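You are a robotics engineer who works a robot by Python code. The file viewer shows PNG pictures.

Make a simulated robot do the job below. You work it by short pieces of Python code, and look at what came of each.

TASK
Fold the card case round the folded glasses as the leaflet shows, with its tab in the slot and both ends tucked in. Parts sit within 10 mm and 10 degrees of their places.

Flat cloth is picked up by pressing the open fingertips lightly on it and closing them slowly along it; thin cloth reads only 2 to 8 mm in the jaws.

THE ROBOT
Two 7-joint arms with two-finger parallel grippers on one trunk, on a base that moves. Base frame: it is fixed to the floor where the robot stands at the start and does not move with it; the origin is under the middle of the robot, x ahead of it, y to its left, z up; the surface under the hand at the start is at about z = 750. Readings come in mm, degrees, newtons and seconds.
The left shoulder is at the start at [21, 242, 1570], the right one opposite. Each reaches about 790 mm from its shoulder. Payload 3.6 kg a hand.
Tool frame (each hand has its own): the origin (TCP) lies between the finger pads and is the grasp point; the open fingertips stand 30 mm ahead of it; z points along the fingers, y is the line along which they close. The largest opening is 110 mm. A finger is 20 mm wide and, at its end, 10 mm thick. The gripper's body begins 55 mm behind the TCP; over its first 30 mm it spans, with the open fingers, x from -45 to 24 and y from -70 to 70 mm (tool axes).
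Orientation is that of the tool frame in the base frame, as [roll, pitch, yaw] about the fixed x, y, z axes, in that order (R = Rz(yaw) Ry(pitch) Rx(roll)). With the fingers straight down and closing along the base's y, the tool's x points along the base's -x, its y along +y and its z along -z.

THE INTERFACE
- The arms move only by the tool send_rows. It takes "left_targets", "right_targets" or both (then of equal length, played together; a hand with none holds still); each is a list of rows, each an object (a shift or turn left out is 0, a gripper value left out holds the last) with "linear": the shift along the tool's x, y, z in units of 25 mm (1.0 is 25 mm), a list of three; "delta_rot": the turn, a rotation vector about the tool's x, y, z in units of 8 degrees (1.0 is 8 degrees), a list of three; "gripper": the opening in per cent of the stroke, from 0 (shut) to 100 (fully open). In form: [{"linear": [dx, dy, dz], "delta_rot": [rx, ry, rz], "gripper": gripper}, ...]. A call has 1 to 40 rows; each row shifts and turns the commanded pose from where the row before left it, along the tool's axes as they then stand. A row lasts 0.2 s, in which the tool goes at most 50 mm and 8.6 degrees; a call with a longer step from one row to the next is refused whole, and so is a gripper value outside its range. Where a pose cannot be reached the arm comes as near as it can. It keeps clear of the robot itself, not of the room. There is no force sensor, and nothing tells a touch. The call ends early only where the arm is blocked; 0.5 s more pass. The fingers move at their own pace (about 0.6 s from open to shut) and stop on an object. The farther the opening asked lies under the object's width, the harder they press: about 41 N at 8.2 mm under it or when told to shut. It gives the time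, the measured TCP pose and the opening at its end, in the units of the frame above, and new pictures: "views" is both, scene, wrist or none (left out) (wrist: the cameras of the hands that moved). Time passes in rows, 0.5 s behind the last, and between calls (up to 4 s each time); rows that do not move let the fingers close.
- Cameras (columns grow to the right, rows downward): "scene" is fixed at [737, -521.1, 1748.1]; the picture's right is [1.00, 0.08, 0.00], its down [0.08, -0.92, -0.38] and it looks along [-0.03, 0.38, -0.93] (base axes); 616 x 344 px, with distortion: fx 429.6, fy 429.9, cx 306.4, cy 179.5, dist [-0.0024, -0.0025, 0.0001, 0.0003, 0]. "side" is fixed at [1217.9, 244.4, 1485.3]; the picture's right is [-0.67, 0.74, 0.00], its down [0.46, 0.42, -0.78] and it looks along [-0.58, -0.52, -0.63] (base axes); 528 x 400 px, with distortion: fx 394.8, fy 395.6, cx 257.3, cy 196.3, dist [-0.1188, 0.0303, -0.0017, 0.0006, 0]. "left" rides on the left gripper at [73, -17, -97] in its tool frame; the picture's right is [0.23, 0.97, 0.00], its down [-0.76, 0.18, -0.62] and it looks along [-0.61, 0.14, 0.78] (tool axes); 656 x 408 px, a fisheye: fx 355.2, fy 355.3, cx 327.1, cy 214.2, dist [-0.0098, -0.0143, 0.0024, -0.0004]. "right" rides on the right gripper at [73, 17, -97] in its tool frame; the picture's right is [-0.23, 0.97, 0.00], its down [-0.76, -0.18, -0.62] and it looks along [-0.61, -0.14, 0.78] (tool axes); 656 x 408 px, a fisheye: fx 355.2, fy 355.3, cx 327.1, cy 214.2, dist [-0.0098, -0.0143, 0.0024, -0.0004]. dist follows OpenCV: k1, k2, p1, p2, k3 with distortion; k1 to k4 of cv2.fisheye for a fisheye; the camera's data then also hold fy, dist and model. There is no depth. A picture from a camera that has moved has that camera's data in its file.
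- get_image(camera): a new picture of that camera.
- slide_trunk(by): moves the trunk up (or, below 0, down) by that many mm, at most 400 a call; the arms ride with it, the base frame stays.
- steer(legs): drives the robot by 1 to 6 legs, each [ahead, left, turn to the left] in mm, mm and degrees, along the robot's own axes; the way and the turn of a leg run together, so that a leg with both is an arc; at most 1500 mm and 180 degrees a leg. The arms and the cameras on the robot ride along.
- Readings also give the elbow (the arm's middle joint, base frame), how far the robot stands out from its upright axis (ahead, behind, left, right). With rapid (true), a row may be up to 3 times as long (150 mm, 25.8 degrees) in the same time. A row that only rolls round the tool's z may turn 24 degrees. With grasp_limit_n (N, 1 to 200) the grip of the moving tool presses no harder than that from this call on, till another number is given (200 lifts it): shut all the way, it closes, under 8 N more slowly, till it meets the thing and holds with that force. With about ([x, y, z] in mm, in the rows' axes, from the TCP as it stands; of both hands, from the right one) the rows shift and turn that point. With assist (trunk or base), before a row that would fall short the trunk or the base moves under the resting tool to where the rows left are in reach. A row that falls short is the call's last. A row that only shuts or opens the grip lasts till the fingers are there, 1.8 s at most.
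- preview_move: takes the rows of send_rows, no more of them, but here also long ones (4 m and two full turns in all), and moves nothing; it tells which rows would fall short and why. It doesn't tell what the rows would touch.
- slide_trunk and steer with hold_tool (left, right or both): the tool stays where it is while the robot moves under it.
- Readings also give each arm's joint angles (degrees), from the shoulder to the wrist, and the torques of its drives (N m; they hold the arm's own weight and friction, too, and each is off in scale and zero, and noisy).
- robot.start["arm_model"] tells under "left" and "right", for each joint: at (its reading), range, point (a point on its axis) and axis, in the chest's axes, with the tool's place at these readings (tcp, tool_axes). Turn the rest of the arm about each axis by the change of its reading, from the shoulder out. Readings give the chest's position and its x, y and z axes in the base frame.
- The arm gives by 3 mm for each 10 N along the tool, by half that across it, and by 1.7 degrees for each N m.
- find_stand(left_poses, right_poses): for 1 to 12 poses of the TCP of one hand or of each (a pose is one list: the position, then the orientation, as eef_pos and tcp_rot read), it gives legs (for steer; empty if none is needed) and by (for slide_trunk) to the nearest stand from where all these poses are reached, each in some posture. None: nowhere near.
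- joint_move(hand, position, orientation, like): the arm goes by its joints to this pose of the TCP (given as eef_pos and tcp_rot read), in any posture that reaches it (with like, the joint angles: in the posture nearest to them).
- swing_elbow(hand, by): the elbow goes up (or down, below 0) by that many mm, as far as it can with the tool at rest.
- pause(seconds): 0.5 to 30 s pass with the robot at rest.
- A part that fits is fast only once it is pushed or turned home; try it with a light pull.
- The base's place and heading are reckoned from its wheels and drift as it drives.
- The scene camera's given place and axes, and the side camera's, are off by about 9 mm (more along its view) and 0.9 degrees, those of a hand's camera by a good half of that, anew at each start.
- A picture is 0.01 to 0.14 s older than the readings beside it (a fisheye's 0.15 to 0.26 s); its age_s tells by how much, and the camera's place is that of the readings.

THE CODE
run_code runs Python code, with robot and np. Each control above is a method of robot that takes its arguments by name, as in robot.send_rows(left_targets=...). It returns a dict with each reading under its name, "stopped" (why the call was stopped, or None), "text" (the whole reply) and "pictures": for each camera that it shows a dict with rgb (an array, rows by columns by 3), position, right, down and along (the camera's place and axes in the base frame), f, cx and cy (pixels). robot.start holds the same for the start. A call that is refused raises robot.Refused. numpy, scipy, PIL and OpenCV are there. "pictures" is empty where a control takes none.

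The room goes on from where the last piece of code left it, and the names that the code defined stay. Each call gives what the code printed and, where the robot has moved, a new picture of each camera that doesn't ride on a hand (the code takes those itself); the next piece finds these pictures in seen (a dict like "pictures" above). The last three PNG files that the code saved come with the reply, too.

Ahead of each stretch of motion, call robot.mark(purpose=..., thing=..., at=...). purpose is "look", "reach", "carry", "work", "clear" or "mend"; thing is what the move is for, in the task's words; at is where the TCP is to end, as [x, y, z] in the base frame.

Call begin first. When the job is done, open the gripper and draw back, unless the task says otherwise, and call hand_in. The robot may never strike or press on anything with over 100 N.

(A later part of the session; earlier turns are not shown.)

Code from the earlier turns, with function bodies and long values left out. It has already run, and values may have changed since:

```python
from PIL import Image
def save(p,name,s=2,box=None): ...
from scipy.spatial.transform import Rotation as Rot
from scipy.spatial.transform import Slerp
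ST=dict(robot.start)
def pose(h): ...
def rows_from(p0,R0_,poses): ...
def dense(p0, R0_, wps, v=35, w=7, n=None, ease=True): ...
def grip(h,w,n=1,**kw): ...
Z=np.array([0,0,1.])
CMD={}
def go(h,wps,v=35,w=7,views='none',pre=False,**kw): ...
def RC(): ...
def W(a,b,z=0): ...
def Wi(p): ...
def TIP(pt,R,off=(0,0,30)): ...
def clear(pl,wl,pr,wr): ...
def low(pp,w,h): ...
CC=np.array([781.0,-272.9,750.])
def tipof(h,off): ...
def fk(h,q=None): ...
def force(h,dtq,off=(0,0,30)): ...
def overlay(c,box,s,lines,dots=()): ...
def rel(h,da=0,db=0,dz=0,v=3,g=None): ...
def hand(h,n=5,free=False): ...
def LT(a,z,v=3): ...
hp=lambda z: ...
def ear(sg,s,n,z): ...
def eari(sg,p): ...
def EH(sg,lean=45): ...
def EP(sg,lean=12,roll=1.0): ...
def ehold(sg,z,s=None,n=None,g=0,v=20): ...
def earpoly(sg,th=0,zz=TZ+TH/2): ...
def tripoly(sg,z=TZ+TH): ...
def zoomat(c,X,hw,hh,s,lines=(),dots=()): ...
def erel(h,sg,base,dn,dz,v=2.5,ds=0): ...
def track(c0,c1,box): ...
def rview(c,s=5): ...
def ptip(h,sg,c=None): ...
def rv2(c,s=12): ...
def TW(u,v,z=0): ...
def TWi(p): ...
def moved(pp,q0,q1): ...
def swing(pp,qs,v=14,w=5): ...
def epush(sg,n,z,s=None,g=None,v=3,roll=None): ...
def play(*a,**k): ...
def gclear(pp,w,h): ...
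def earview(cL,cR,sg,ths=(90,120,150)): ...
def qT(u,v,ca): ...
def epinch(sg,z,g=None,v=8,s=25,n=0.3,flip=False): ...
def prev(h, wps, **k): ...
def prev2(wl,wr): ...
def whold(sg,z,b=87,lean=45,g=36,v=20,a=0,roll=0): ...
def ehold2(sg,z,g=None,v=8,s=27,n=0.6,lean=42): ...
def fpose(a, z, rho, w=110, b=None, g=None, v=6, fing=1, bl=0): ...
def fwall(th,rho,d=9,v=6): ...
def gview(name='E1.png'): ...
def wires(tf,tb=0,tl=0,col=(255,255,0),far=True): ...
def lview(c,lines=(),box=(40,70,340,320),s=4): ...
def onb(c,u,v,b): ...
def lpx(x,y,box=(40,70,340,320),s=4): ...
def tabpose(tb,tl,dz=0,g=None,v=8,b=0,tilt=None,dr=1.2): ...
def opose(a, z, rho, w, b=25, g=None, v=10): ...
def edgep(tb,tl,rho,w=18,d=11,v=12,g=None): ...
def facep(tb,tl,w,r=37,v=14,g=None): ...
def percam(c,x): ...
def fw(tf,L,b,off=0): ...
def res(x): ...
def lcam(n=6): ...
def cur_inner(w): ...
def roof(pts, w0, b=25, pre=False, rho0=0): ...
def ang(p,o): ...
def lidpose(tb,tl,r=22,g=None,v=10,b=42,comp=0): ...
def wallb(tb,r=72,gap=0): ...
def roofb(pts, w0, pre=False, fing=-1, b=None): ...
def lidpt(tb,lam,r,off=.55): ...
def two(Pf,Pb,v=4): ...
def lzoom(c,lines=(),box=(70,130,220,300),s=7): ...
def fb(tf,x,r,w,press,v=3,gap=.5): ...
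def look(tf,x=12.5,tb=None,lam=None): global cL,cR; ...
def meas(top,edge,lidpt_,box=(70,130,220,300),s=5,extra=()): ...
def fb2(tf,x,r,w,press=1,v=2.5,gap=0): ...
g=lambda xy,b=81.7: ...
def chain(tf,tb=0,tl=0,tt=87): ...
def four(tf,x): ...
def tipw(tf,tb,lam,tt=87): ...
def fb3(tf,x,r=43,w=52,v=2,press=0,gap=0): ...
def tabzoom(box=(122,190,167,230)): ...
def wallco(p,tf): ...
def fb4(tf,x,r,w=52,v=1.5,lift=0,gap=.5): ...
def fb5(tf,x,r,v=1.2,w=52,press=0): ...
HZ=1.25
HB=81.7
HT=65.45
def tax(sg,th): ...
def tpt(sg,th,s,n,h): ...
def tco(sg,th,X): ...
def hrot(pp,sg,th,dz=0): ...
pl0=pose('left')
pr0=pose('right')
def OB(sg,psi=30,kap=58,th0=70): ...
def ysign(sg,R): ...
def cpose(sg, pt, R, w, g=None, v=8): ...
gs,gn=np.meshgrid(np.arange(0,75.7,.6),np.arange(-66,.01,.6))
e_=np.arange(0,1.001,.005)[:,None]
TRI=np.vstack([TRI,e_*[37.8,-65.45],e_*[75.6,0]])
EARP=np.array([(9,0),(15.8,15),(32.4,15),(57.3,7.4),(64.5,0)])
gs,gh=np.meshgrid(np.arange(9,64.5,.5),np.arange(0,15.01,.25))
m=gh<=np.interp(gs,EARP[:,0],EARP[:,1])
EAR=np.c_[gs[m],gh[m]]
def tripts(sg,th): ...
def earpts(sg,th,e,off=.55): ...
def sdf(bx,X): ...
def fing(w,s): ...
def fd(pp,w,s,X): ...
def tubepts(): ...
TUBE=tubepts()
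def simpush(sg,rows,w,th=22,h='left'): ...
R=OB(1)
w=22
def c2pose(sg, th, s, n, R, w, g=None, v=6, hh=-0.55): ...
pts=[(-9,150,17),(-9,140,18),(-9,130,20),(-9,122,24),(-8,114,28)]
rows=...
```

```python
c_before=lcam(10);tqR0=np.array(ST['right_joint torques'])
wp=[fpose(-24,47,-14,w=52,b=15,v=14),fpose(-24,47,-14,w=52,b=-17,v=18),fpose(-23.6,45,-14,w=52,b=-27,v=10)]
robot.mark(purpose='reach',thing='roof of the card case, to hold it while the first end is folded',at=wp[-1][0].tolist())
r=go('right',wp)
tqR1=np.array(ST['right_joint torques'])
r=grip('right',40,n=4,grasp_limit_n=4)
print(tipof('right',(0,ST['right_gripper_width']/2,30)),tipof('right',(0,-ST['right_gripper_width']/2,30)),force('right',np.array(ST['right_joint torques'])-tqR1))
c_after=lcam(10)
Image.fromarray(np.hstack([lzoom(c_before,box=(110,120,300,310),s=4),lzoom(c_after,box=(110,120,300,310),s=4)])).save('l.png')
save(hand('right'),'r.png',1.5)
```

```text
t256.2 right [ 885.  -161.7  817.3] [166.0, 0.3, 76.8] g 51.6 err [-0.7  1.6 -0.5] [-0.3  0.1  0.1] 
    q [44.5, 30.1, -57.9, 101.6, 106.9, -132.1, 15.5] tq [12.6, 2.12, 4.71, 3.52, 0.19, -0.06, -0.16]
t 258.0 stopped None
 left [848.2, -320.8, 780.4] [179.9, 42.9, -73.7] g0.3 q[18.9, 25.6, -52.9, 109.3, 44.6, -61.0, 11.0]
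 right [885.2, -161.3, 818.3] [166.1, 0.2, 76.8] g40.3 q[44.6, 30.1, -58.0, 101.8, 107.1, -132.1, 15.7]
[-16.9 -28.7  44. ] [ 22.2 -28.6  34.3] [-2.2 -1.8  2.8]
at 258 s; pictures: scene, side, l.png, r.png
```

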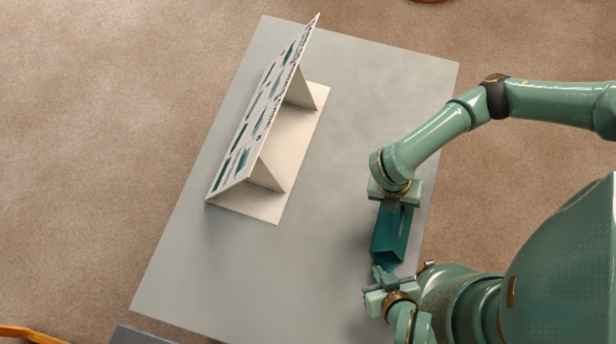

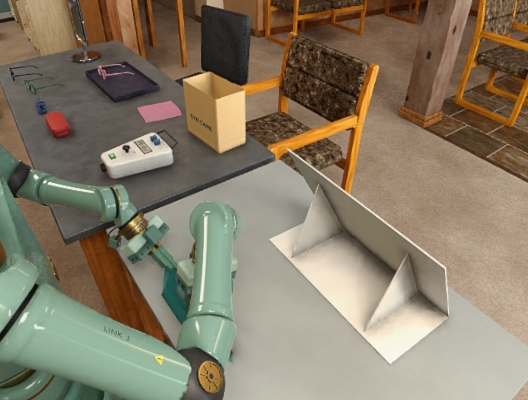

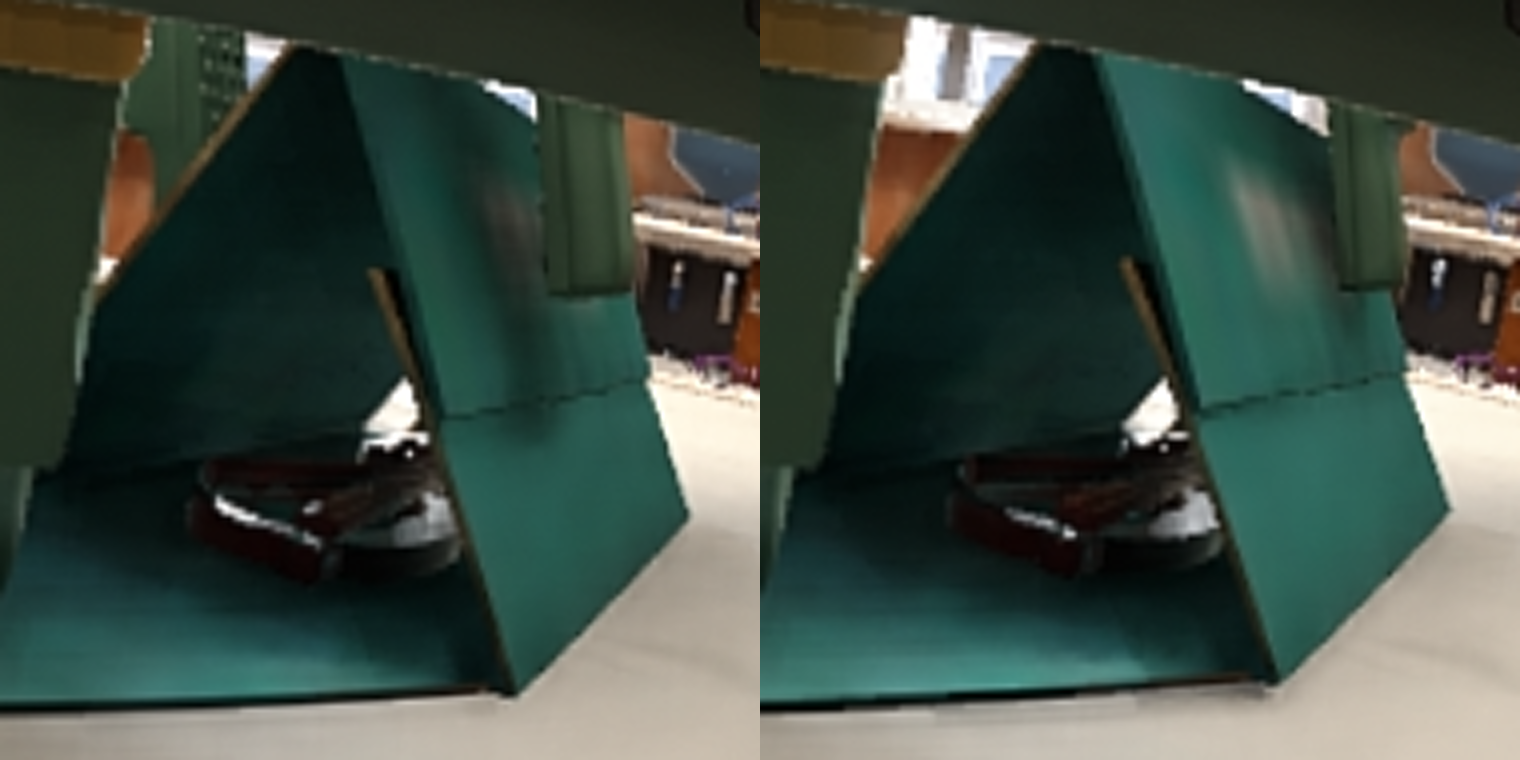

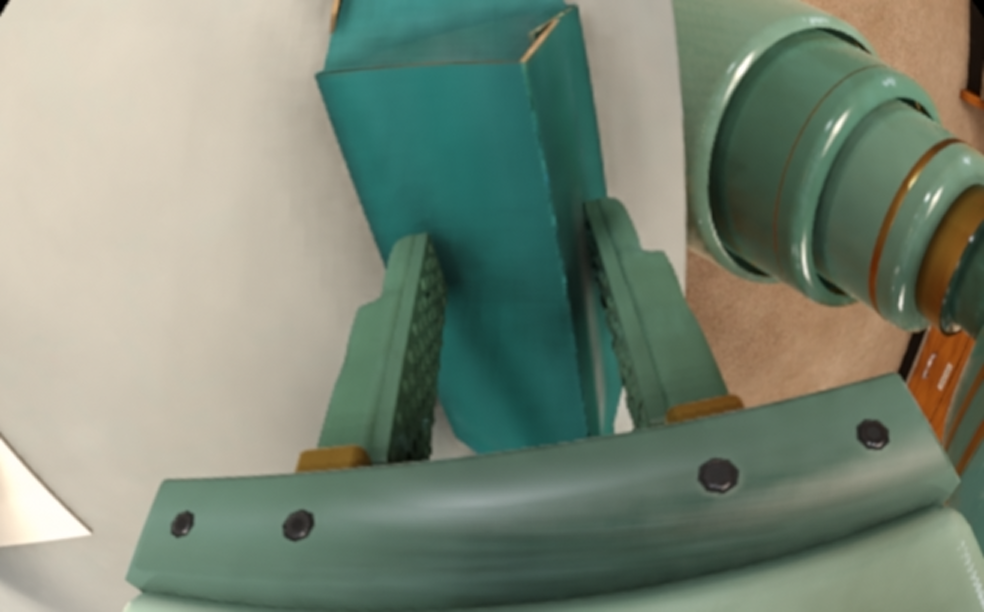

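```python
cr=hand('right',8)
L=[([W(40.5,81.7,1.25),W(40.5,-81.7,1.25),W(-2.4,-81.7,72.5),W(-26,-81.7,29.5),W(-40.5,-81.7,1.25),W(-40.5,81.7,1.25)],(255,255,0)),([W(-2.4,-81.7,72.5),W(-2.4,81.7,72.5)],(255,255,0))]
Image.fromarray(overlay(cr,np.array([190,0,450,320]),4,L)).save('r.png')
```

```text
at 258 s; pictures: r.png
```

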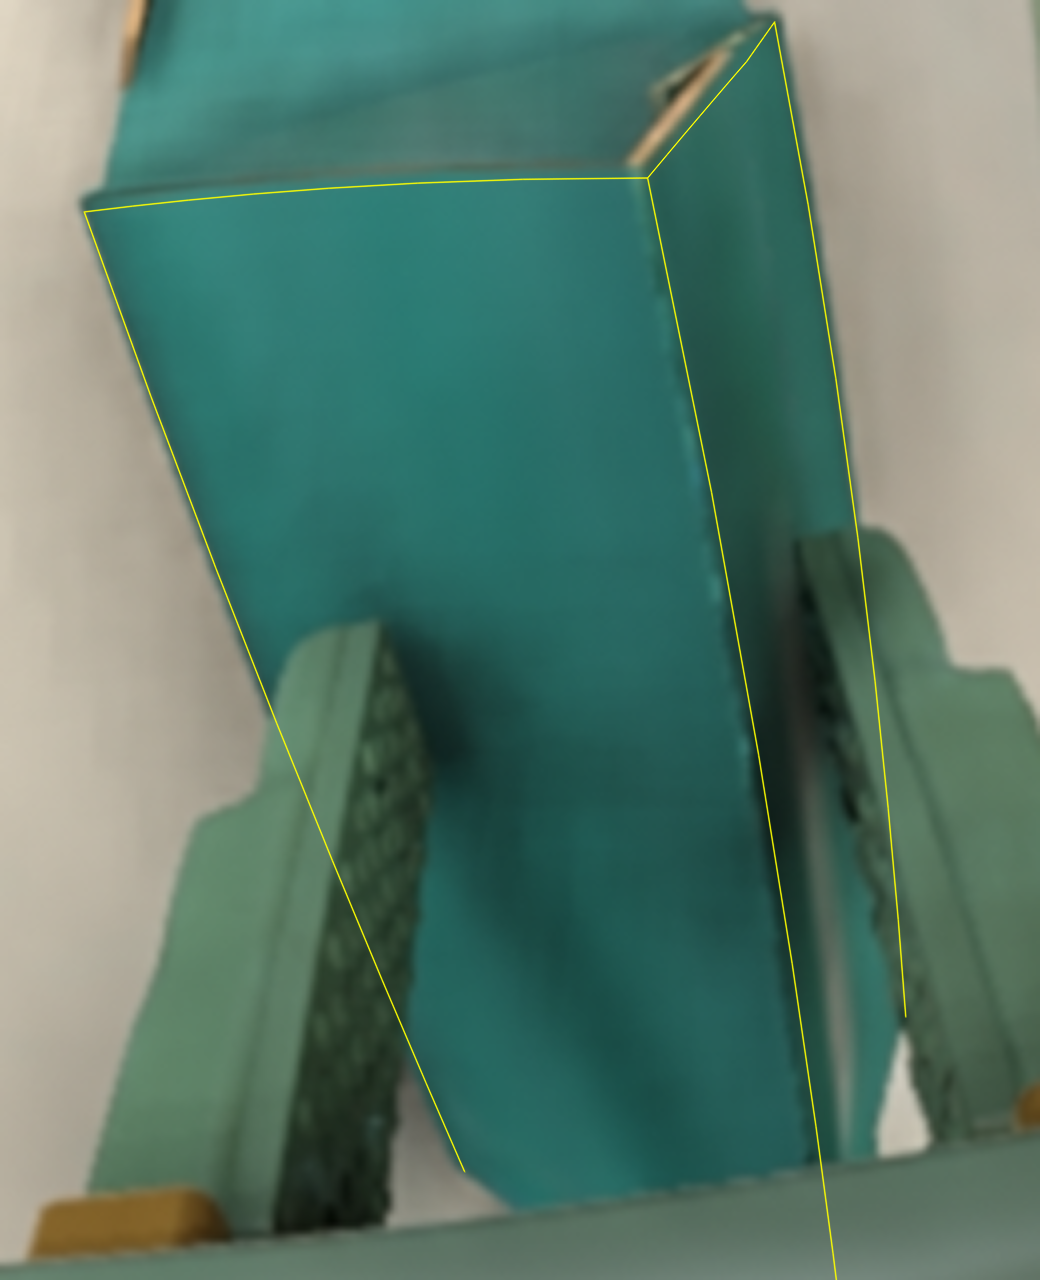

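```python
robot.mark(purpose='work',thing='hold the card case down by its roof',at=rel('right',-.7,0,-3)[0].tolist())
r=go('right',[rel('right',-.7,0,-3,v=2)])
print(tipof('right',(0,ST['right_gripper_width']/2,30)),tipof('right',(0,-ST['right_gripper_width']/2,30)),force('right',np.array(ST['right_joint torques'])-tqR1))
c_after=lcam(10)
Image.fromarray(np.hstack([lzoom(c_before,box=(110,120,300,310),s=4),lzoom(c_after,box=(110,120,300,310),s=4)])).save('l.png')
```

```text
t258.7 right [ 885.4 -161.7  817.7] [166.3, 0.2, 76.9] g 40.4 err [-1.   1.7  2.9] [-0.1  0.3  0.2] 
    q [44.3, 30.2, -57.9, 101.9, 106.5, -131.9, 15.4] tq [9.83, 1.92, 4.03, 1.98, -0.58, 0.11, -0.21]
[-17.2 -28.4  43.3] [ 22.1 -28.3  33.8] [-3.4 -2.5 10.7]
at 259 s; pictures: scene, side, l.png
```

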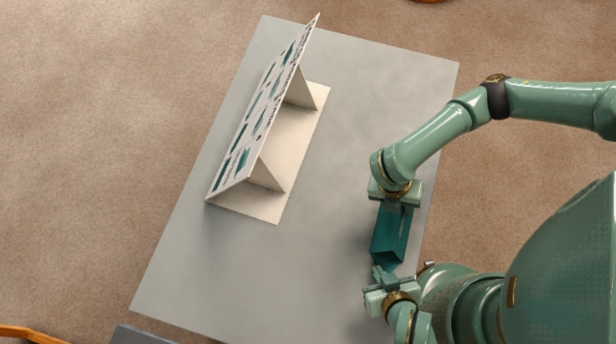

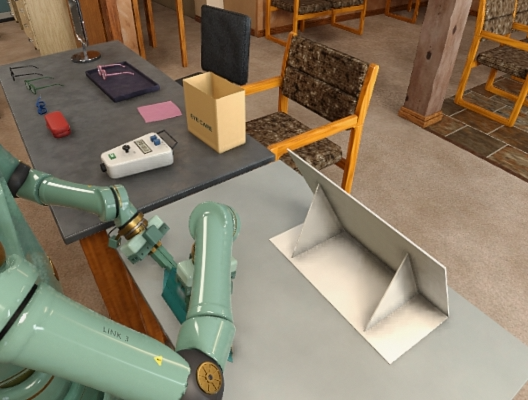

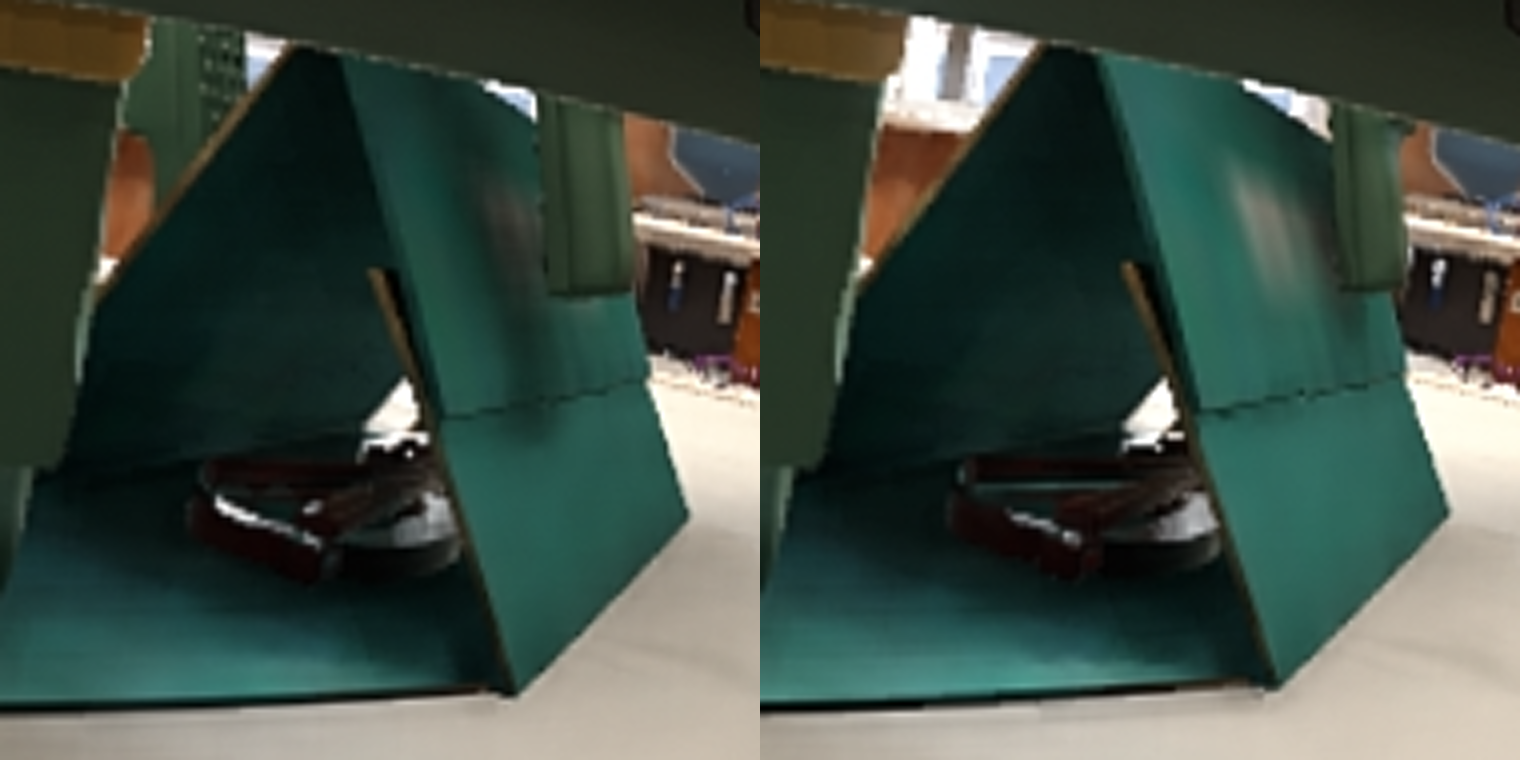

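```python
pl0=pose('left');pr0=pose('right');print(eari(1,tipof('left',(10,0,30))),Wi(pl0[0]),Wi(CMD['left'][0]),(pl0[1]*CMD['left'][1].inv()).as_rotvec(degrees=True))
pb=(pl0[0],Rot.concatenate([pl0[1],CMD['left'][1]]).mean())
lift=[(*hrot(pb,1,th,-.7),None,6) for th in(0,7,14,21,28,35,42)]
print([clear(x[:2],0,pr0,40).min() for x in lift])
down=[(*hrot(pb,1,th,-.5),None,6) for th in(34,26)]
RB1=OB(1);w=22
p26=hrot(pb,1,26,-.5)
r_,h_,s_,n_=tax(1,26)
def mixR(A,B,t): return Slerp([0,1],Rot.concatenate([A,B]))(t)
out=[(p26[0]+RC().apply(-10*s_+5*h_),p26[1],None,10),(p26[0]+RC().apply(-36*s_+8*h_+3*n_),mixR(p26[1],RB1,.15),None,16)]
out+=[cpose(1,(-8,158,34),mixR(p26[1],RB1,.7),w,v=16),cpose(1,(-3.5,152,20),RB1,w,v=12)]
rows=dense(*p26,out,v=16,w=7)
for pp in rows:
    ys=ysign(1,pp[1]);X=np.vstack([tripts(1,26),earpts(1,26,90),tripts(1,20),earpts(1,20,90)])
    print(Wi(pp[0]),'%.1f %.1f'%(fd(pp,w,-ys,X)[0],fd(pp,w,ys,X)[0]),low(pp,w,'left'))
push=[cpose(1,p,RB1,w) for p in[(-3.5,138,20),(-3.5,124,25),(-3.5,112,32)]]+[c2pose(1,th,21,n,RB1,w) for th,n in((58,3),(72,-1.2),(95,5.5))]
simpush(1,push,w)
def pv(h,wps):
    d=dense(*CMD[h],[(x[0],x[1],None,150) for x in wps],w=25,ease=False);r=robot.preview_move(**{h+'_targets':rows_from(*CMD[h],d)});print(len(d),r['text'])
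pv('left',lift[::3]+down[1:]+out+push)
```

```text
[28.3  1.7  1.6] [  9.2 134.8  30.4] [  8.7 135.   24. ] [0.8 0.3 0.5]
[np.float64(96.0), np.float64(84.0), np.float64(72.0), np.float64(59.0), np.float64(45.0), np.float64(32.0), np.float64(18.0)]
[  7.  119.1  53.8] 2.5 11.3 [81.5, 105.6, 150.8, 87.7, 25.3, 45.2, 18.4, 36.6]
[  2.2 126.1  61. ] 5.8 11.9 [87.7, 111.5, 156.6, 93.2, 32.7, 52.5, 25.5, 43.6]
[ -3.8 137.9  68.7] 8.7 14.8 [92.0, 114.8, 159.5, 95.2, 40.8, 60.2, 32.9, 50.3]
[ -5.9 147.2  70. ] 10.3 18.1 [89.1, 111.0, 155.3, 90.1, 42.8, 61.6, 34.0, 50.6]
[ -5.5 154.9  67. ] 9.5 19.9 [81.5, 102.3, 146.1, 80.6, 40.7, 58.9, 30.7, 46.5]
[ -5.  162.6  64. ] 10.1 22.2 [73.8, 93.4, 136.9, 71.3, 38.8, 56.3, 27.6, 42.4]
[ -4.5 170.3  61.1] 11.9 22.6 [66.0, 84.5, 127.7, 62.4, 36.9, 53.9, 24.5, 38.3]
[ -4.  178.1  58.1] 16.0 22.8 [58.1, 75.6, 118.5, 53.9, 35.2, 51.4, 21.4, 34.2]
[ -2.4 181.6  54.1] 17.8 21.7 [49.3, 65.8, 108.5, 44.9, 32.5, 48.1, 17.4, 29.1]
[  0.8 179.4  48.8] 13.3 17.8 [39.2, 54.8, 97.3, 35.2, 28.5, 43.4, 12.0, 22.7]
[  4.  177.2  43.4] 10.3 14.8 [29.3, 44.0, 86.4, 26.0, 24.6, 38.9, 6.7, 16.4]
[  5.2 176.4  41.3] 9.8 13.9 [25.4, 39.8, 82.2, 22.6, 23.0, 37.0, 4.6, 13.9]
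C1 [ -3.5 138.   20. ] th 22.0 f1 d 2.7 [ 2.8 -4.9 -0.6] | f2: tri 13.2 ear 6.7 ->90 [14.   0.5 10.8] tube 61.8 46.0 low 4.6
C1 [ -3.5 124.   25. ] th 32.0 f1 d 0.3 [ 5.1 -8.8 -0.6] | f2: tri 11.0 ear 2.6 ->90 [20.5  0.5 12.3] tube 48.1 32.3 low 9.6
C1 [ -3.5 112.   32. ] th 46.0 f1 d 0.0 [ 16.2 -13.8  -0.5] | f2: tri 10.3 ear 1.7 ->90 [22.   0.5 13.5] tube 36.0 21.4 low 16.6
C1 [ -3.4 104.3  36.4] th 58.0 f1 d 0.2 [ 18.6 -15.   -0.6] | f2: tri 9.5 ear 2.5 ->90 [21.   0.5 12.2] tube 28.5 14.9 low 20.9
C1 [-7.  93.6 36. ] th 72.0 f1 d 0.2 [ 21.  -20.4  -0.6] | f2: tri 3.9 ear -1.1 ->100 [21.  -1.2  9.9] tube 18.4 3.7 low 20.6
C1 [-1.2 79.  37.9] th 95.0 f1 d 0.2 [ 24.6 -15.6  -0.6] | f2: tri 6.4 ear 5.0 ->90 [21.   0.5  5.5] tube 12.6 3.2 low 22.4
6 every row is in reach
at 259 s; pictures: scene, side
```

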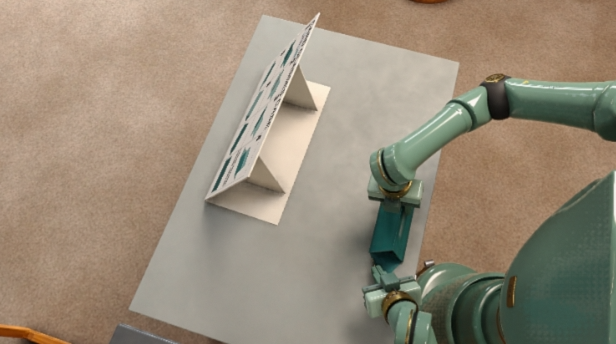

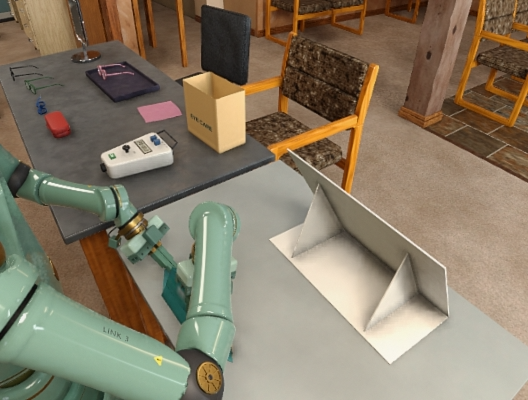

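```python
pv('left',[lift[-1]]);pv('left',[out[-1]])
robot.mark(purpose='work',thing='first end of the card case: fold it up by its ear',at=lift[-1][0].tolist())
r=go('left',lift,w=5)
print(force('right',np.array(ST['right_joint torques'])-tqR1))
c=hand('left',8)
def endw(sg,th,e=90,col=(255,255,0)):
    r,h,s,n=tax(sg,th);c_,si=np.cos(np.radians(e)),np.sin(np.radians(e));o=tpt(sg,th,0,0,0)
    return [([W(-37.8,sg*HB,HZ),W(*o),W(37.8,sg*HB,HZ)],col),([W(*(o+a*s+b*(c_*n+si*h))) for a,b in EARP],col)]
def tubew(sg,col=(0,255,255)): return [([W(-40.5,sg*HB,HZ),W(40.5,sg*HB,HZ),W(-2.4,sg*HB,72.5),W(-26,sg*HB,29.5),W(-40.5,sg*HB,HZ)],col)]
Image.fromarray(np.vstack([lview(c,[],(60,20,460,320),3),lview(c,endw(1,42)+tubew(1),(60,20,460,320),3)])).save('l.png')
```

```text
2 every row is in reach
3 every row is in reach
t261.3 left [ 856.9 -289.4  808. ] [160.1, 4.3, -81.9] g 0.3 err [ 1.  -1.   0.2] [0.1 0.7 0.1] 
    q [26.2, -0.6, -58.4, 100.7, 43.8, -130.1, 36.9] tq [8.85, -4.12, 1.29, 5.71, 0.15, 0.2, -0.12]
[-1.4 -1.1  9.3]
at 261 s; pictures: scene, side, l.png
```

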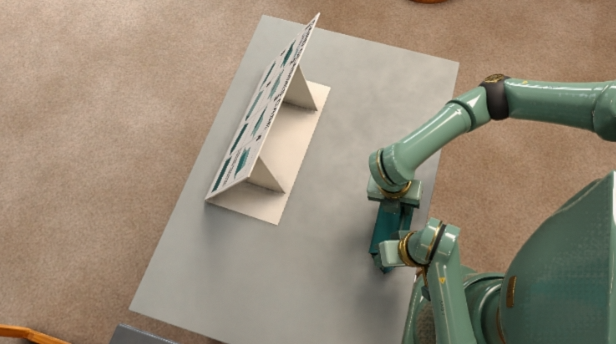

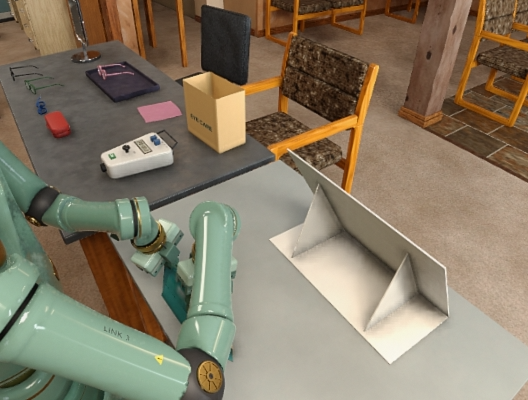

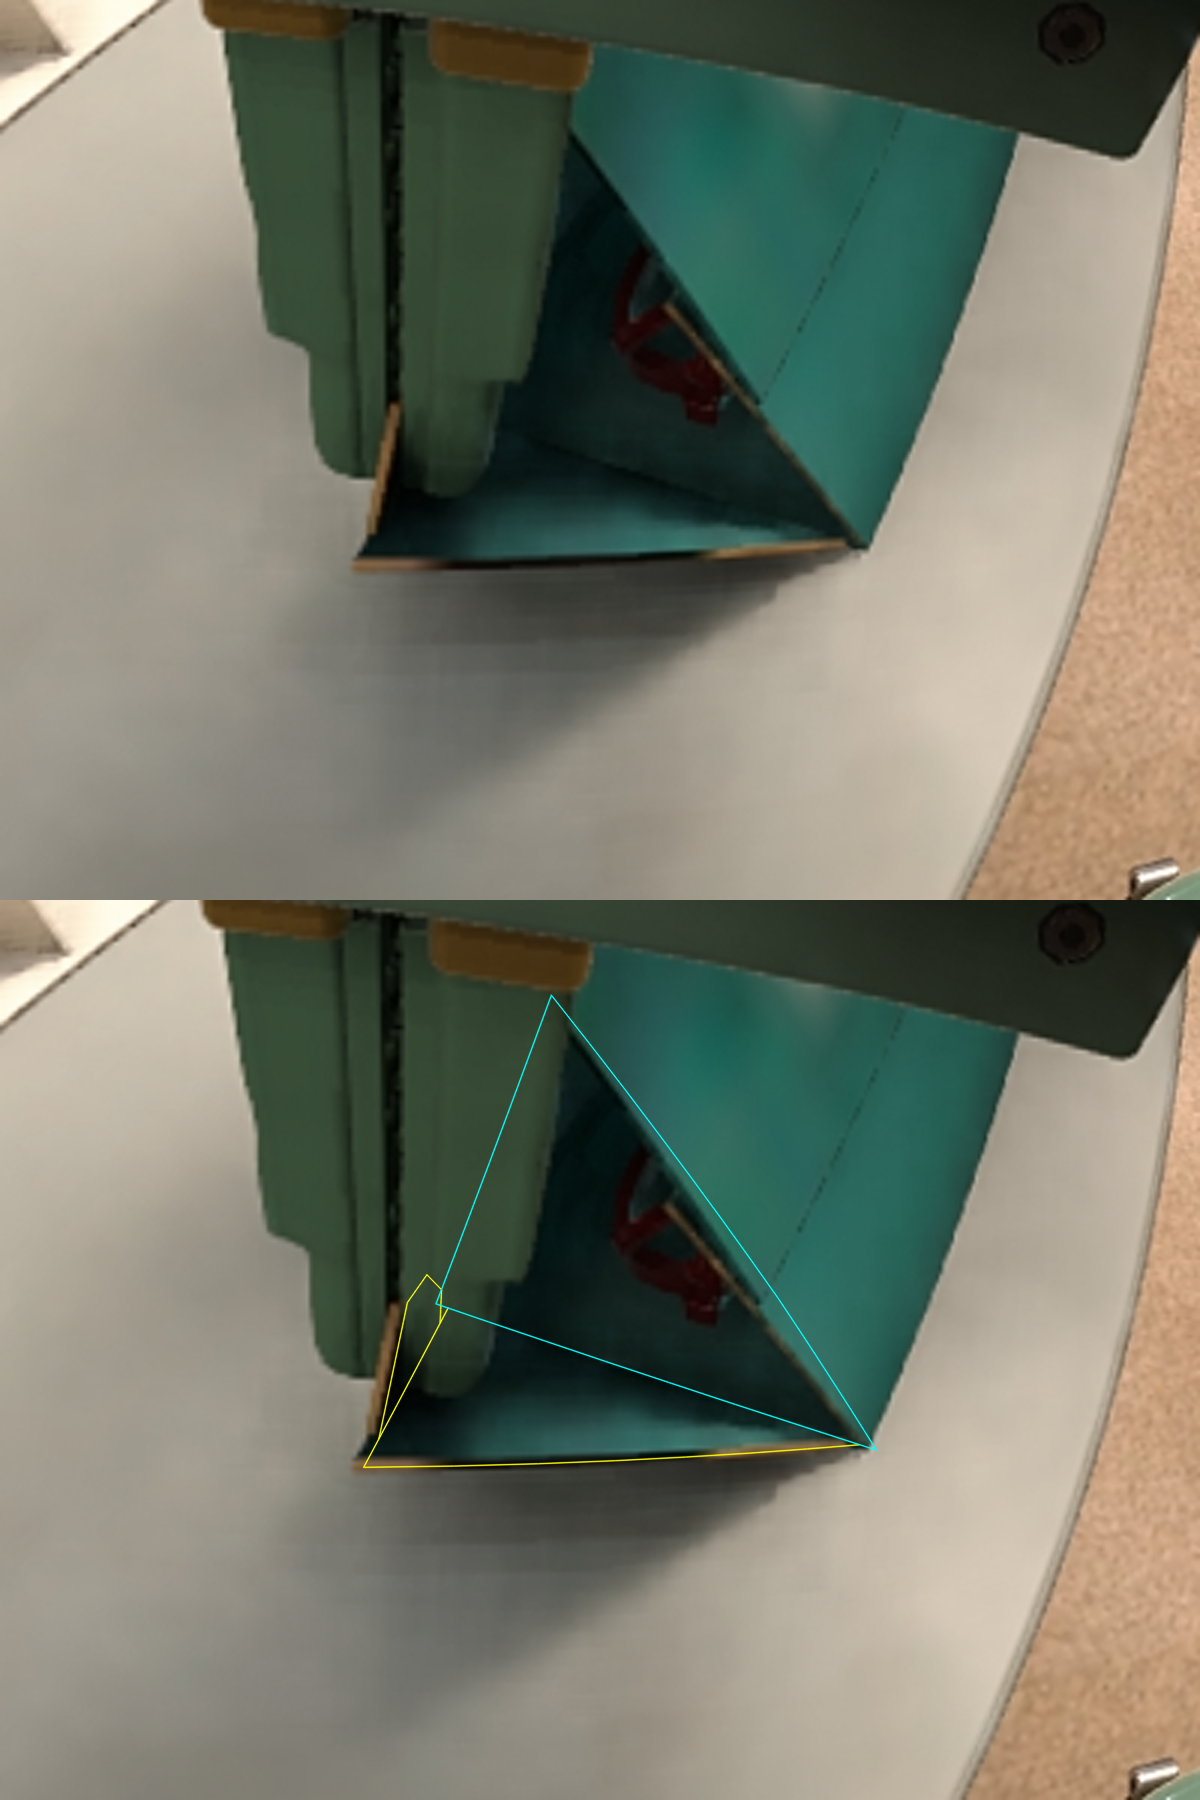

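```python
robot.mark(purpose='reach',thing='outside of the first end triangle, to push it shut',at=out[-1][0].tolist())
d1=dense(*CMD['left'],down,w=6)
d2=dense(*down[-1][:2],out,v=16,w=7)
r=play(d1+[(*d1[-1][:2],22)]+d2,None)
c=hand('left',8,free=True);cA=c
Image.fromarray(np.vstack([lview(c,[],(130,60,530,340),3),lview(c,endw(1,22)+tubew(1),(130,60,530,340),3)])).save('l.png')
```

```text
t265.4 left [ 842.1 -363.   789.6] [138.8, 29.0, -149.3] g 22.3 err [-0.5 -1.  -1.7] [-0.  -0.1  0.1] 
    q [37.1, 43.0, -72.7, 108.6, 66.4, -36.6, -61.1] tq [12.39, 2.76, 6.52, 6.29, 0.28, 0.8, -0.07]
at 265 s; pictures: scene, side, l.png
```

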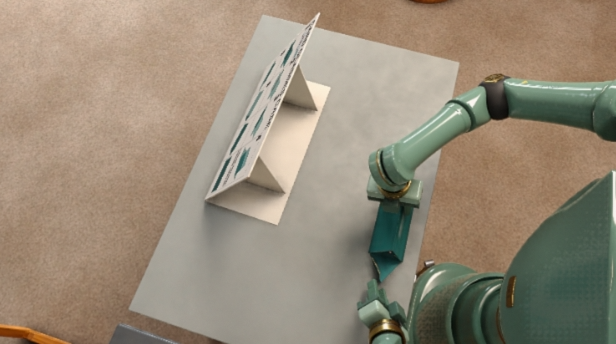

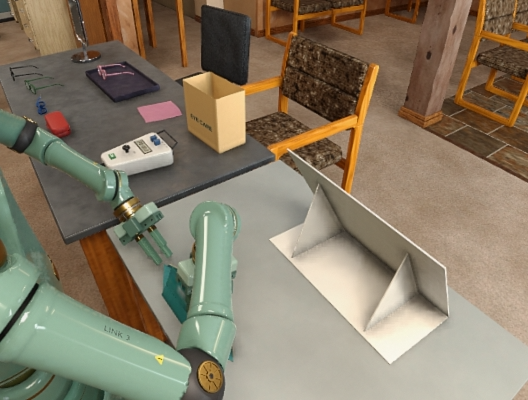

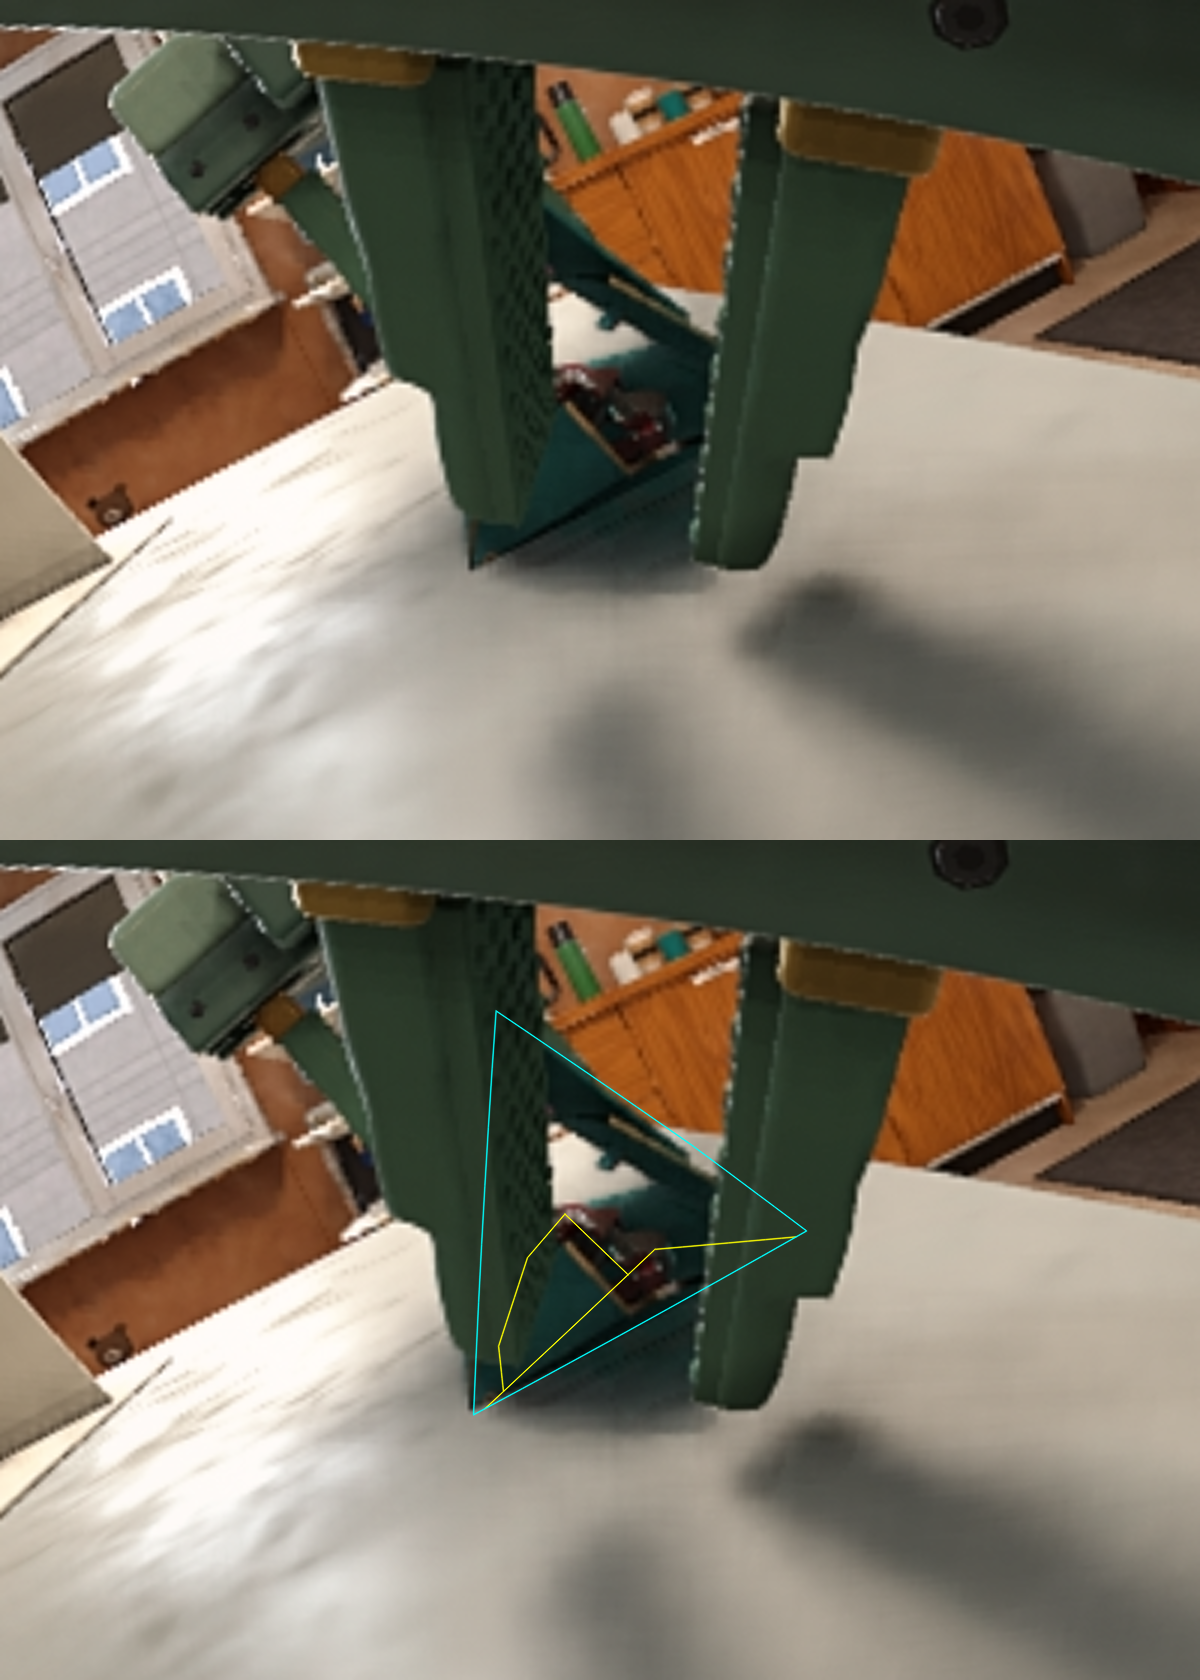

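```python
bx=(280,150,390,270)
Image.fromarray(np.hstack([lview(cA,[],bx,7),lview(cA,endw(1,15.5)+tubew(1),bx,7)])).save('l.png')
print(tipof('left',(-10,-ysign(1,RB1)*11,30)), Wi(cA['position']))
```

```text
[ -3.2 153.1  18.4] [ 23.2 297.2  56.3]
at 265 s; pictures: l.png
```

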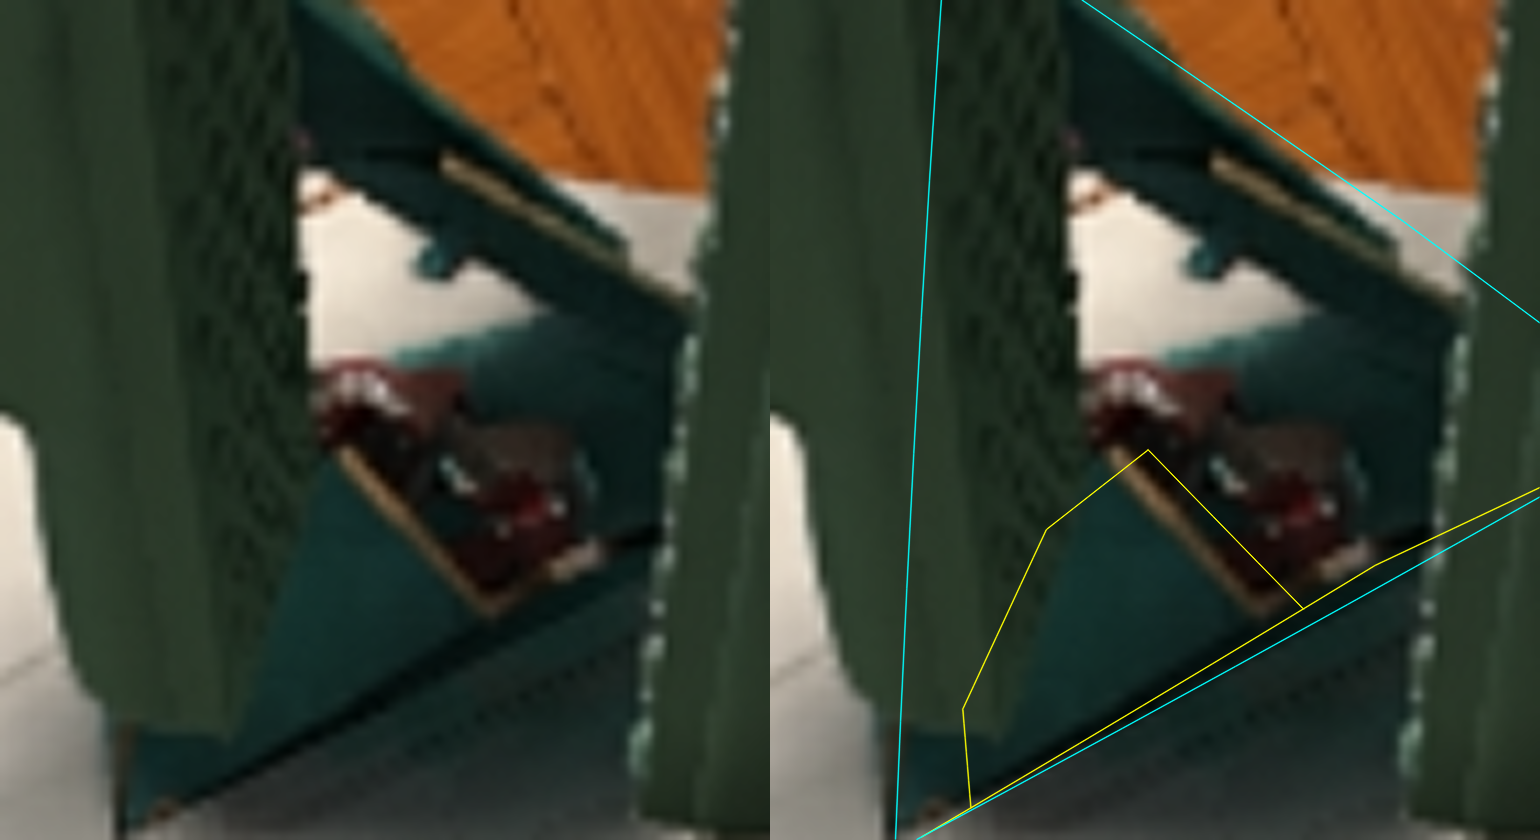

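```python
RU1=OB(1,kap=70)
sc=[cpose(1,(-1.5,146,15.7),RU1,w,v=7),cpose(1,(-1.5,138,15.7),RU1,w,v=6),cpose(1,(-1.5,130,20),RU1,w,v=6),cpose(1,(-2,121,26.5),mixR(RU1,RB1,.5),w,v=7),cpose(1,(-2,112,33),RB1,w,v=7),c2pose(1,57,21,4.5,RB1,w,v=7)]
rows=dense(*CMD['left'],sc,w=6)
simpush(1,rows,w,th=16.4)
```

```text
C1 [ -3.  150.5  18.9] th 16.4 f1 d 6.6 [ 0.  -0.  -0.5] | f2: tri 17.7 ear 15.1 ->90 [13.   0.5  8.8] tube 73.6 58.5 low 4.1
C1 [ -2.1 147.6  16.8] th 16.4 f1 d 4.3 [ 0.  -0.  -0.5] | f2: tri 16.3 ear 12.6 ->90 [13.   0.5  8.8] tube 71.7 55.6 low 3.5
C1 [ -1.5 143.7  15.7] th 16.4 f1 d 2.6 [ 0.8 -1.3 -0.5] | f2: tri 15.2 ear 10.0 ->90 [13.5  0.5  9.8] tube 68.5 51.7 low 3.2
C1 [ -1.5 137.9  15.7] th 16.9 f1 d 0.0 [ 2.6 -4.6 -0.5] | f2: tri 14.5 ear 7.2 ->90 [16.5  0.5 11.7] tube 63.3 46.0 low 3.2
C1 [ -1.5 132.9  18.4] th 22.4 f1 d 0.1 [ 3.6 -6.2 -0.6] | f2: tri 12.9 ear 5.8 ->90 [19.   0.5 10.7] tube 58.2 41.0 low 5.9
C1 [ -1.7 127.1  22.1] th 28.9 f1 d 0.1 [ 4.3 -7.5 -0.6] | f2: tri 11.8 ear 4.4 ->90 [21.   0.5 10.8] tube 52.3 35.3 low 9.1
C1 [ -2.  120.3  27. ] th 36.9 f1 d 0.3 [ 4.9 -8.5 -0.5] | f2: tri 11.3 ear 3.4 ->90 [22.   0.5 11.8] tube 45.1 29.0 low 12.8
C1 [ -2.  113.7  31.7] th 44.4 f1 d 0.1 [ 16.2 -12.   -0.6] | f2: tri 11.6 ear 3.3 ->90 [22.5  0.5 13.5] tube 38.2 23.4 low 16.5
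C1 [ -2.1 107.7  35.4] th 53.4 f1 d 0.2 [ 17.4 -12.6  -0.5] | f2: tri 11.0 ear 3.7 ->90 [21.5  0.5 12.8] tube 32.2 18.3 low 20.0
C1 [ -2.1 105.4  36.8] th 57.4 f1 d 0.3 [ 18.6 -13.2  -0.6] | f2: tri 10.7 ear 4.0 ->90 [21.   0.5 12. ] tube 29.9 16.4 low 21.3
at 265 s; pictures: none, as the robot has not moved
```

```python
robot.mark(purpose='work',thing='first end of the card case: push it up',at=sc[-1][0].tolist())
r=go('left',sc,w=6)
print(tipof('left',(-10,-ysign(1,RB1)*11,30)),force('right',np.array(ST['right_joint torques'])-tqR1))
c=hand('left',8);cB=c
bx=(240,110,420,320)
Image.fromarray(np.hstack([lview(c,[],bx,4),lview(c,endw(1,57)+tubew(1),bx,4)])).save('l.png')
```

```text
t267.7 left [ 852.6 -318.7  805.7] [138.7, 28.6, -149.1] g 22.1 err [ 0.7 -2.4 -2.3] [-0.2  0.3  0.4] 
    q [37.1, 35.7, -71.0, 109.3, 59.5, -44.1, -50.5] tq [13.03, 0.56, 6.54, 6.41, 0.12, 0.78, -0.02]
[ -3.  107.6  34.3] [-0.8 -1.1  9.4]
at 268 s; pictures: scene, side, l.png
```

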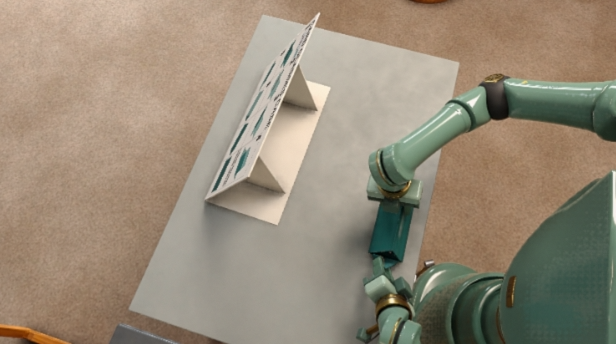

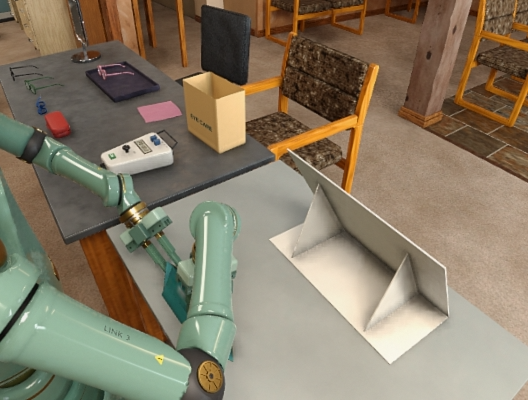

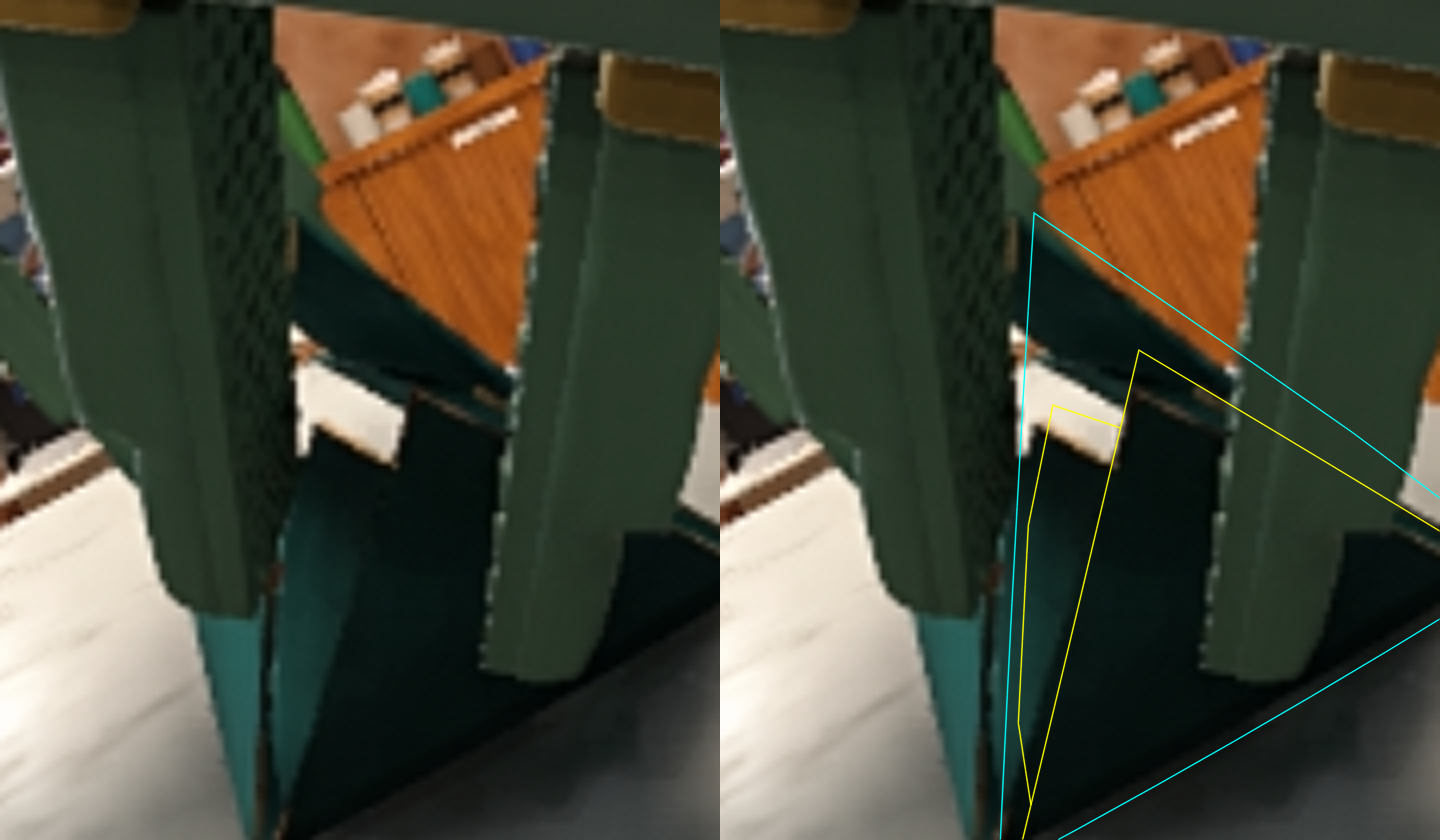

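```python
def gam(c,g=.55):
    d=dict(c);d['rgb']=(255*(c['rgb']/255.)**g).astype(np.uint8);return d
cB=hand('left',16)
bx=(200,80,400,290)
Image.fromarray(lview(gam(cB),[],bx,6)).save('l.png')
```

```text
at 268 s; pictures: l.png
```

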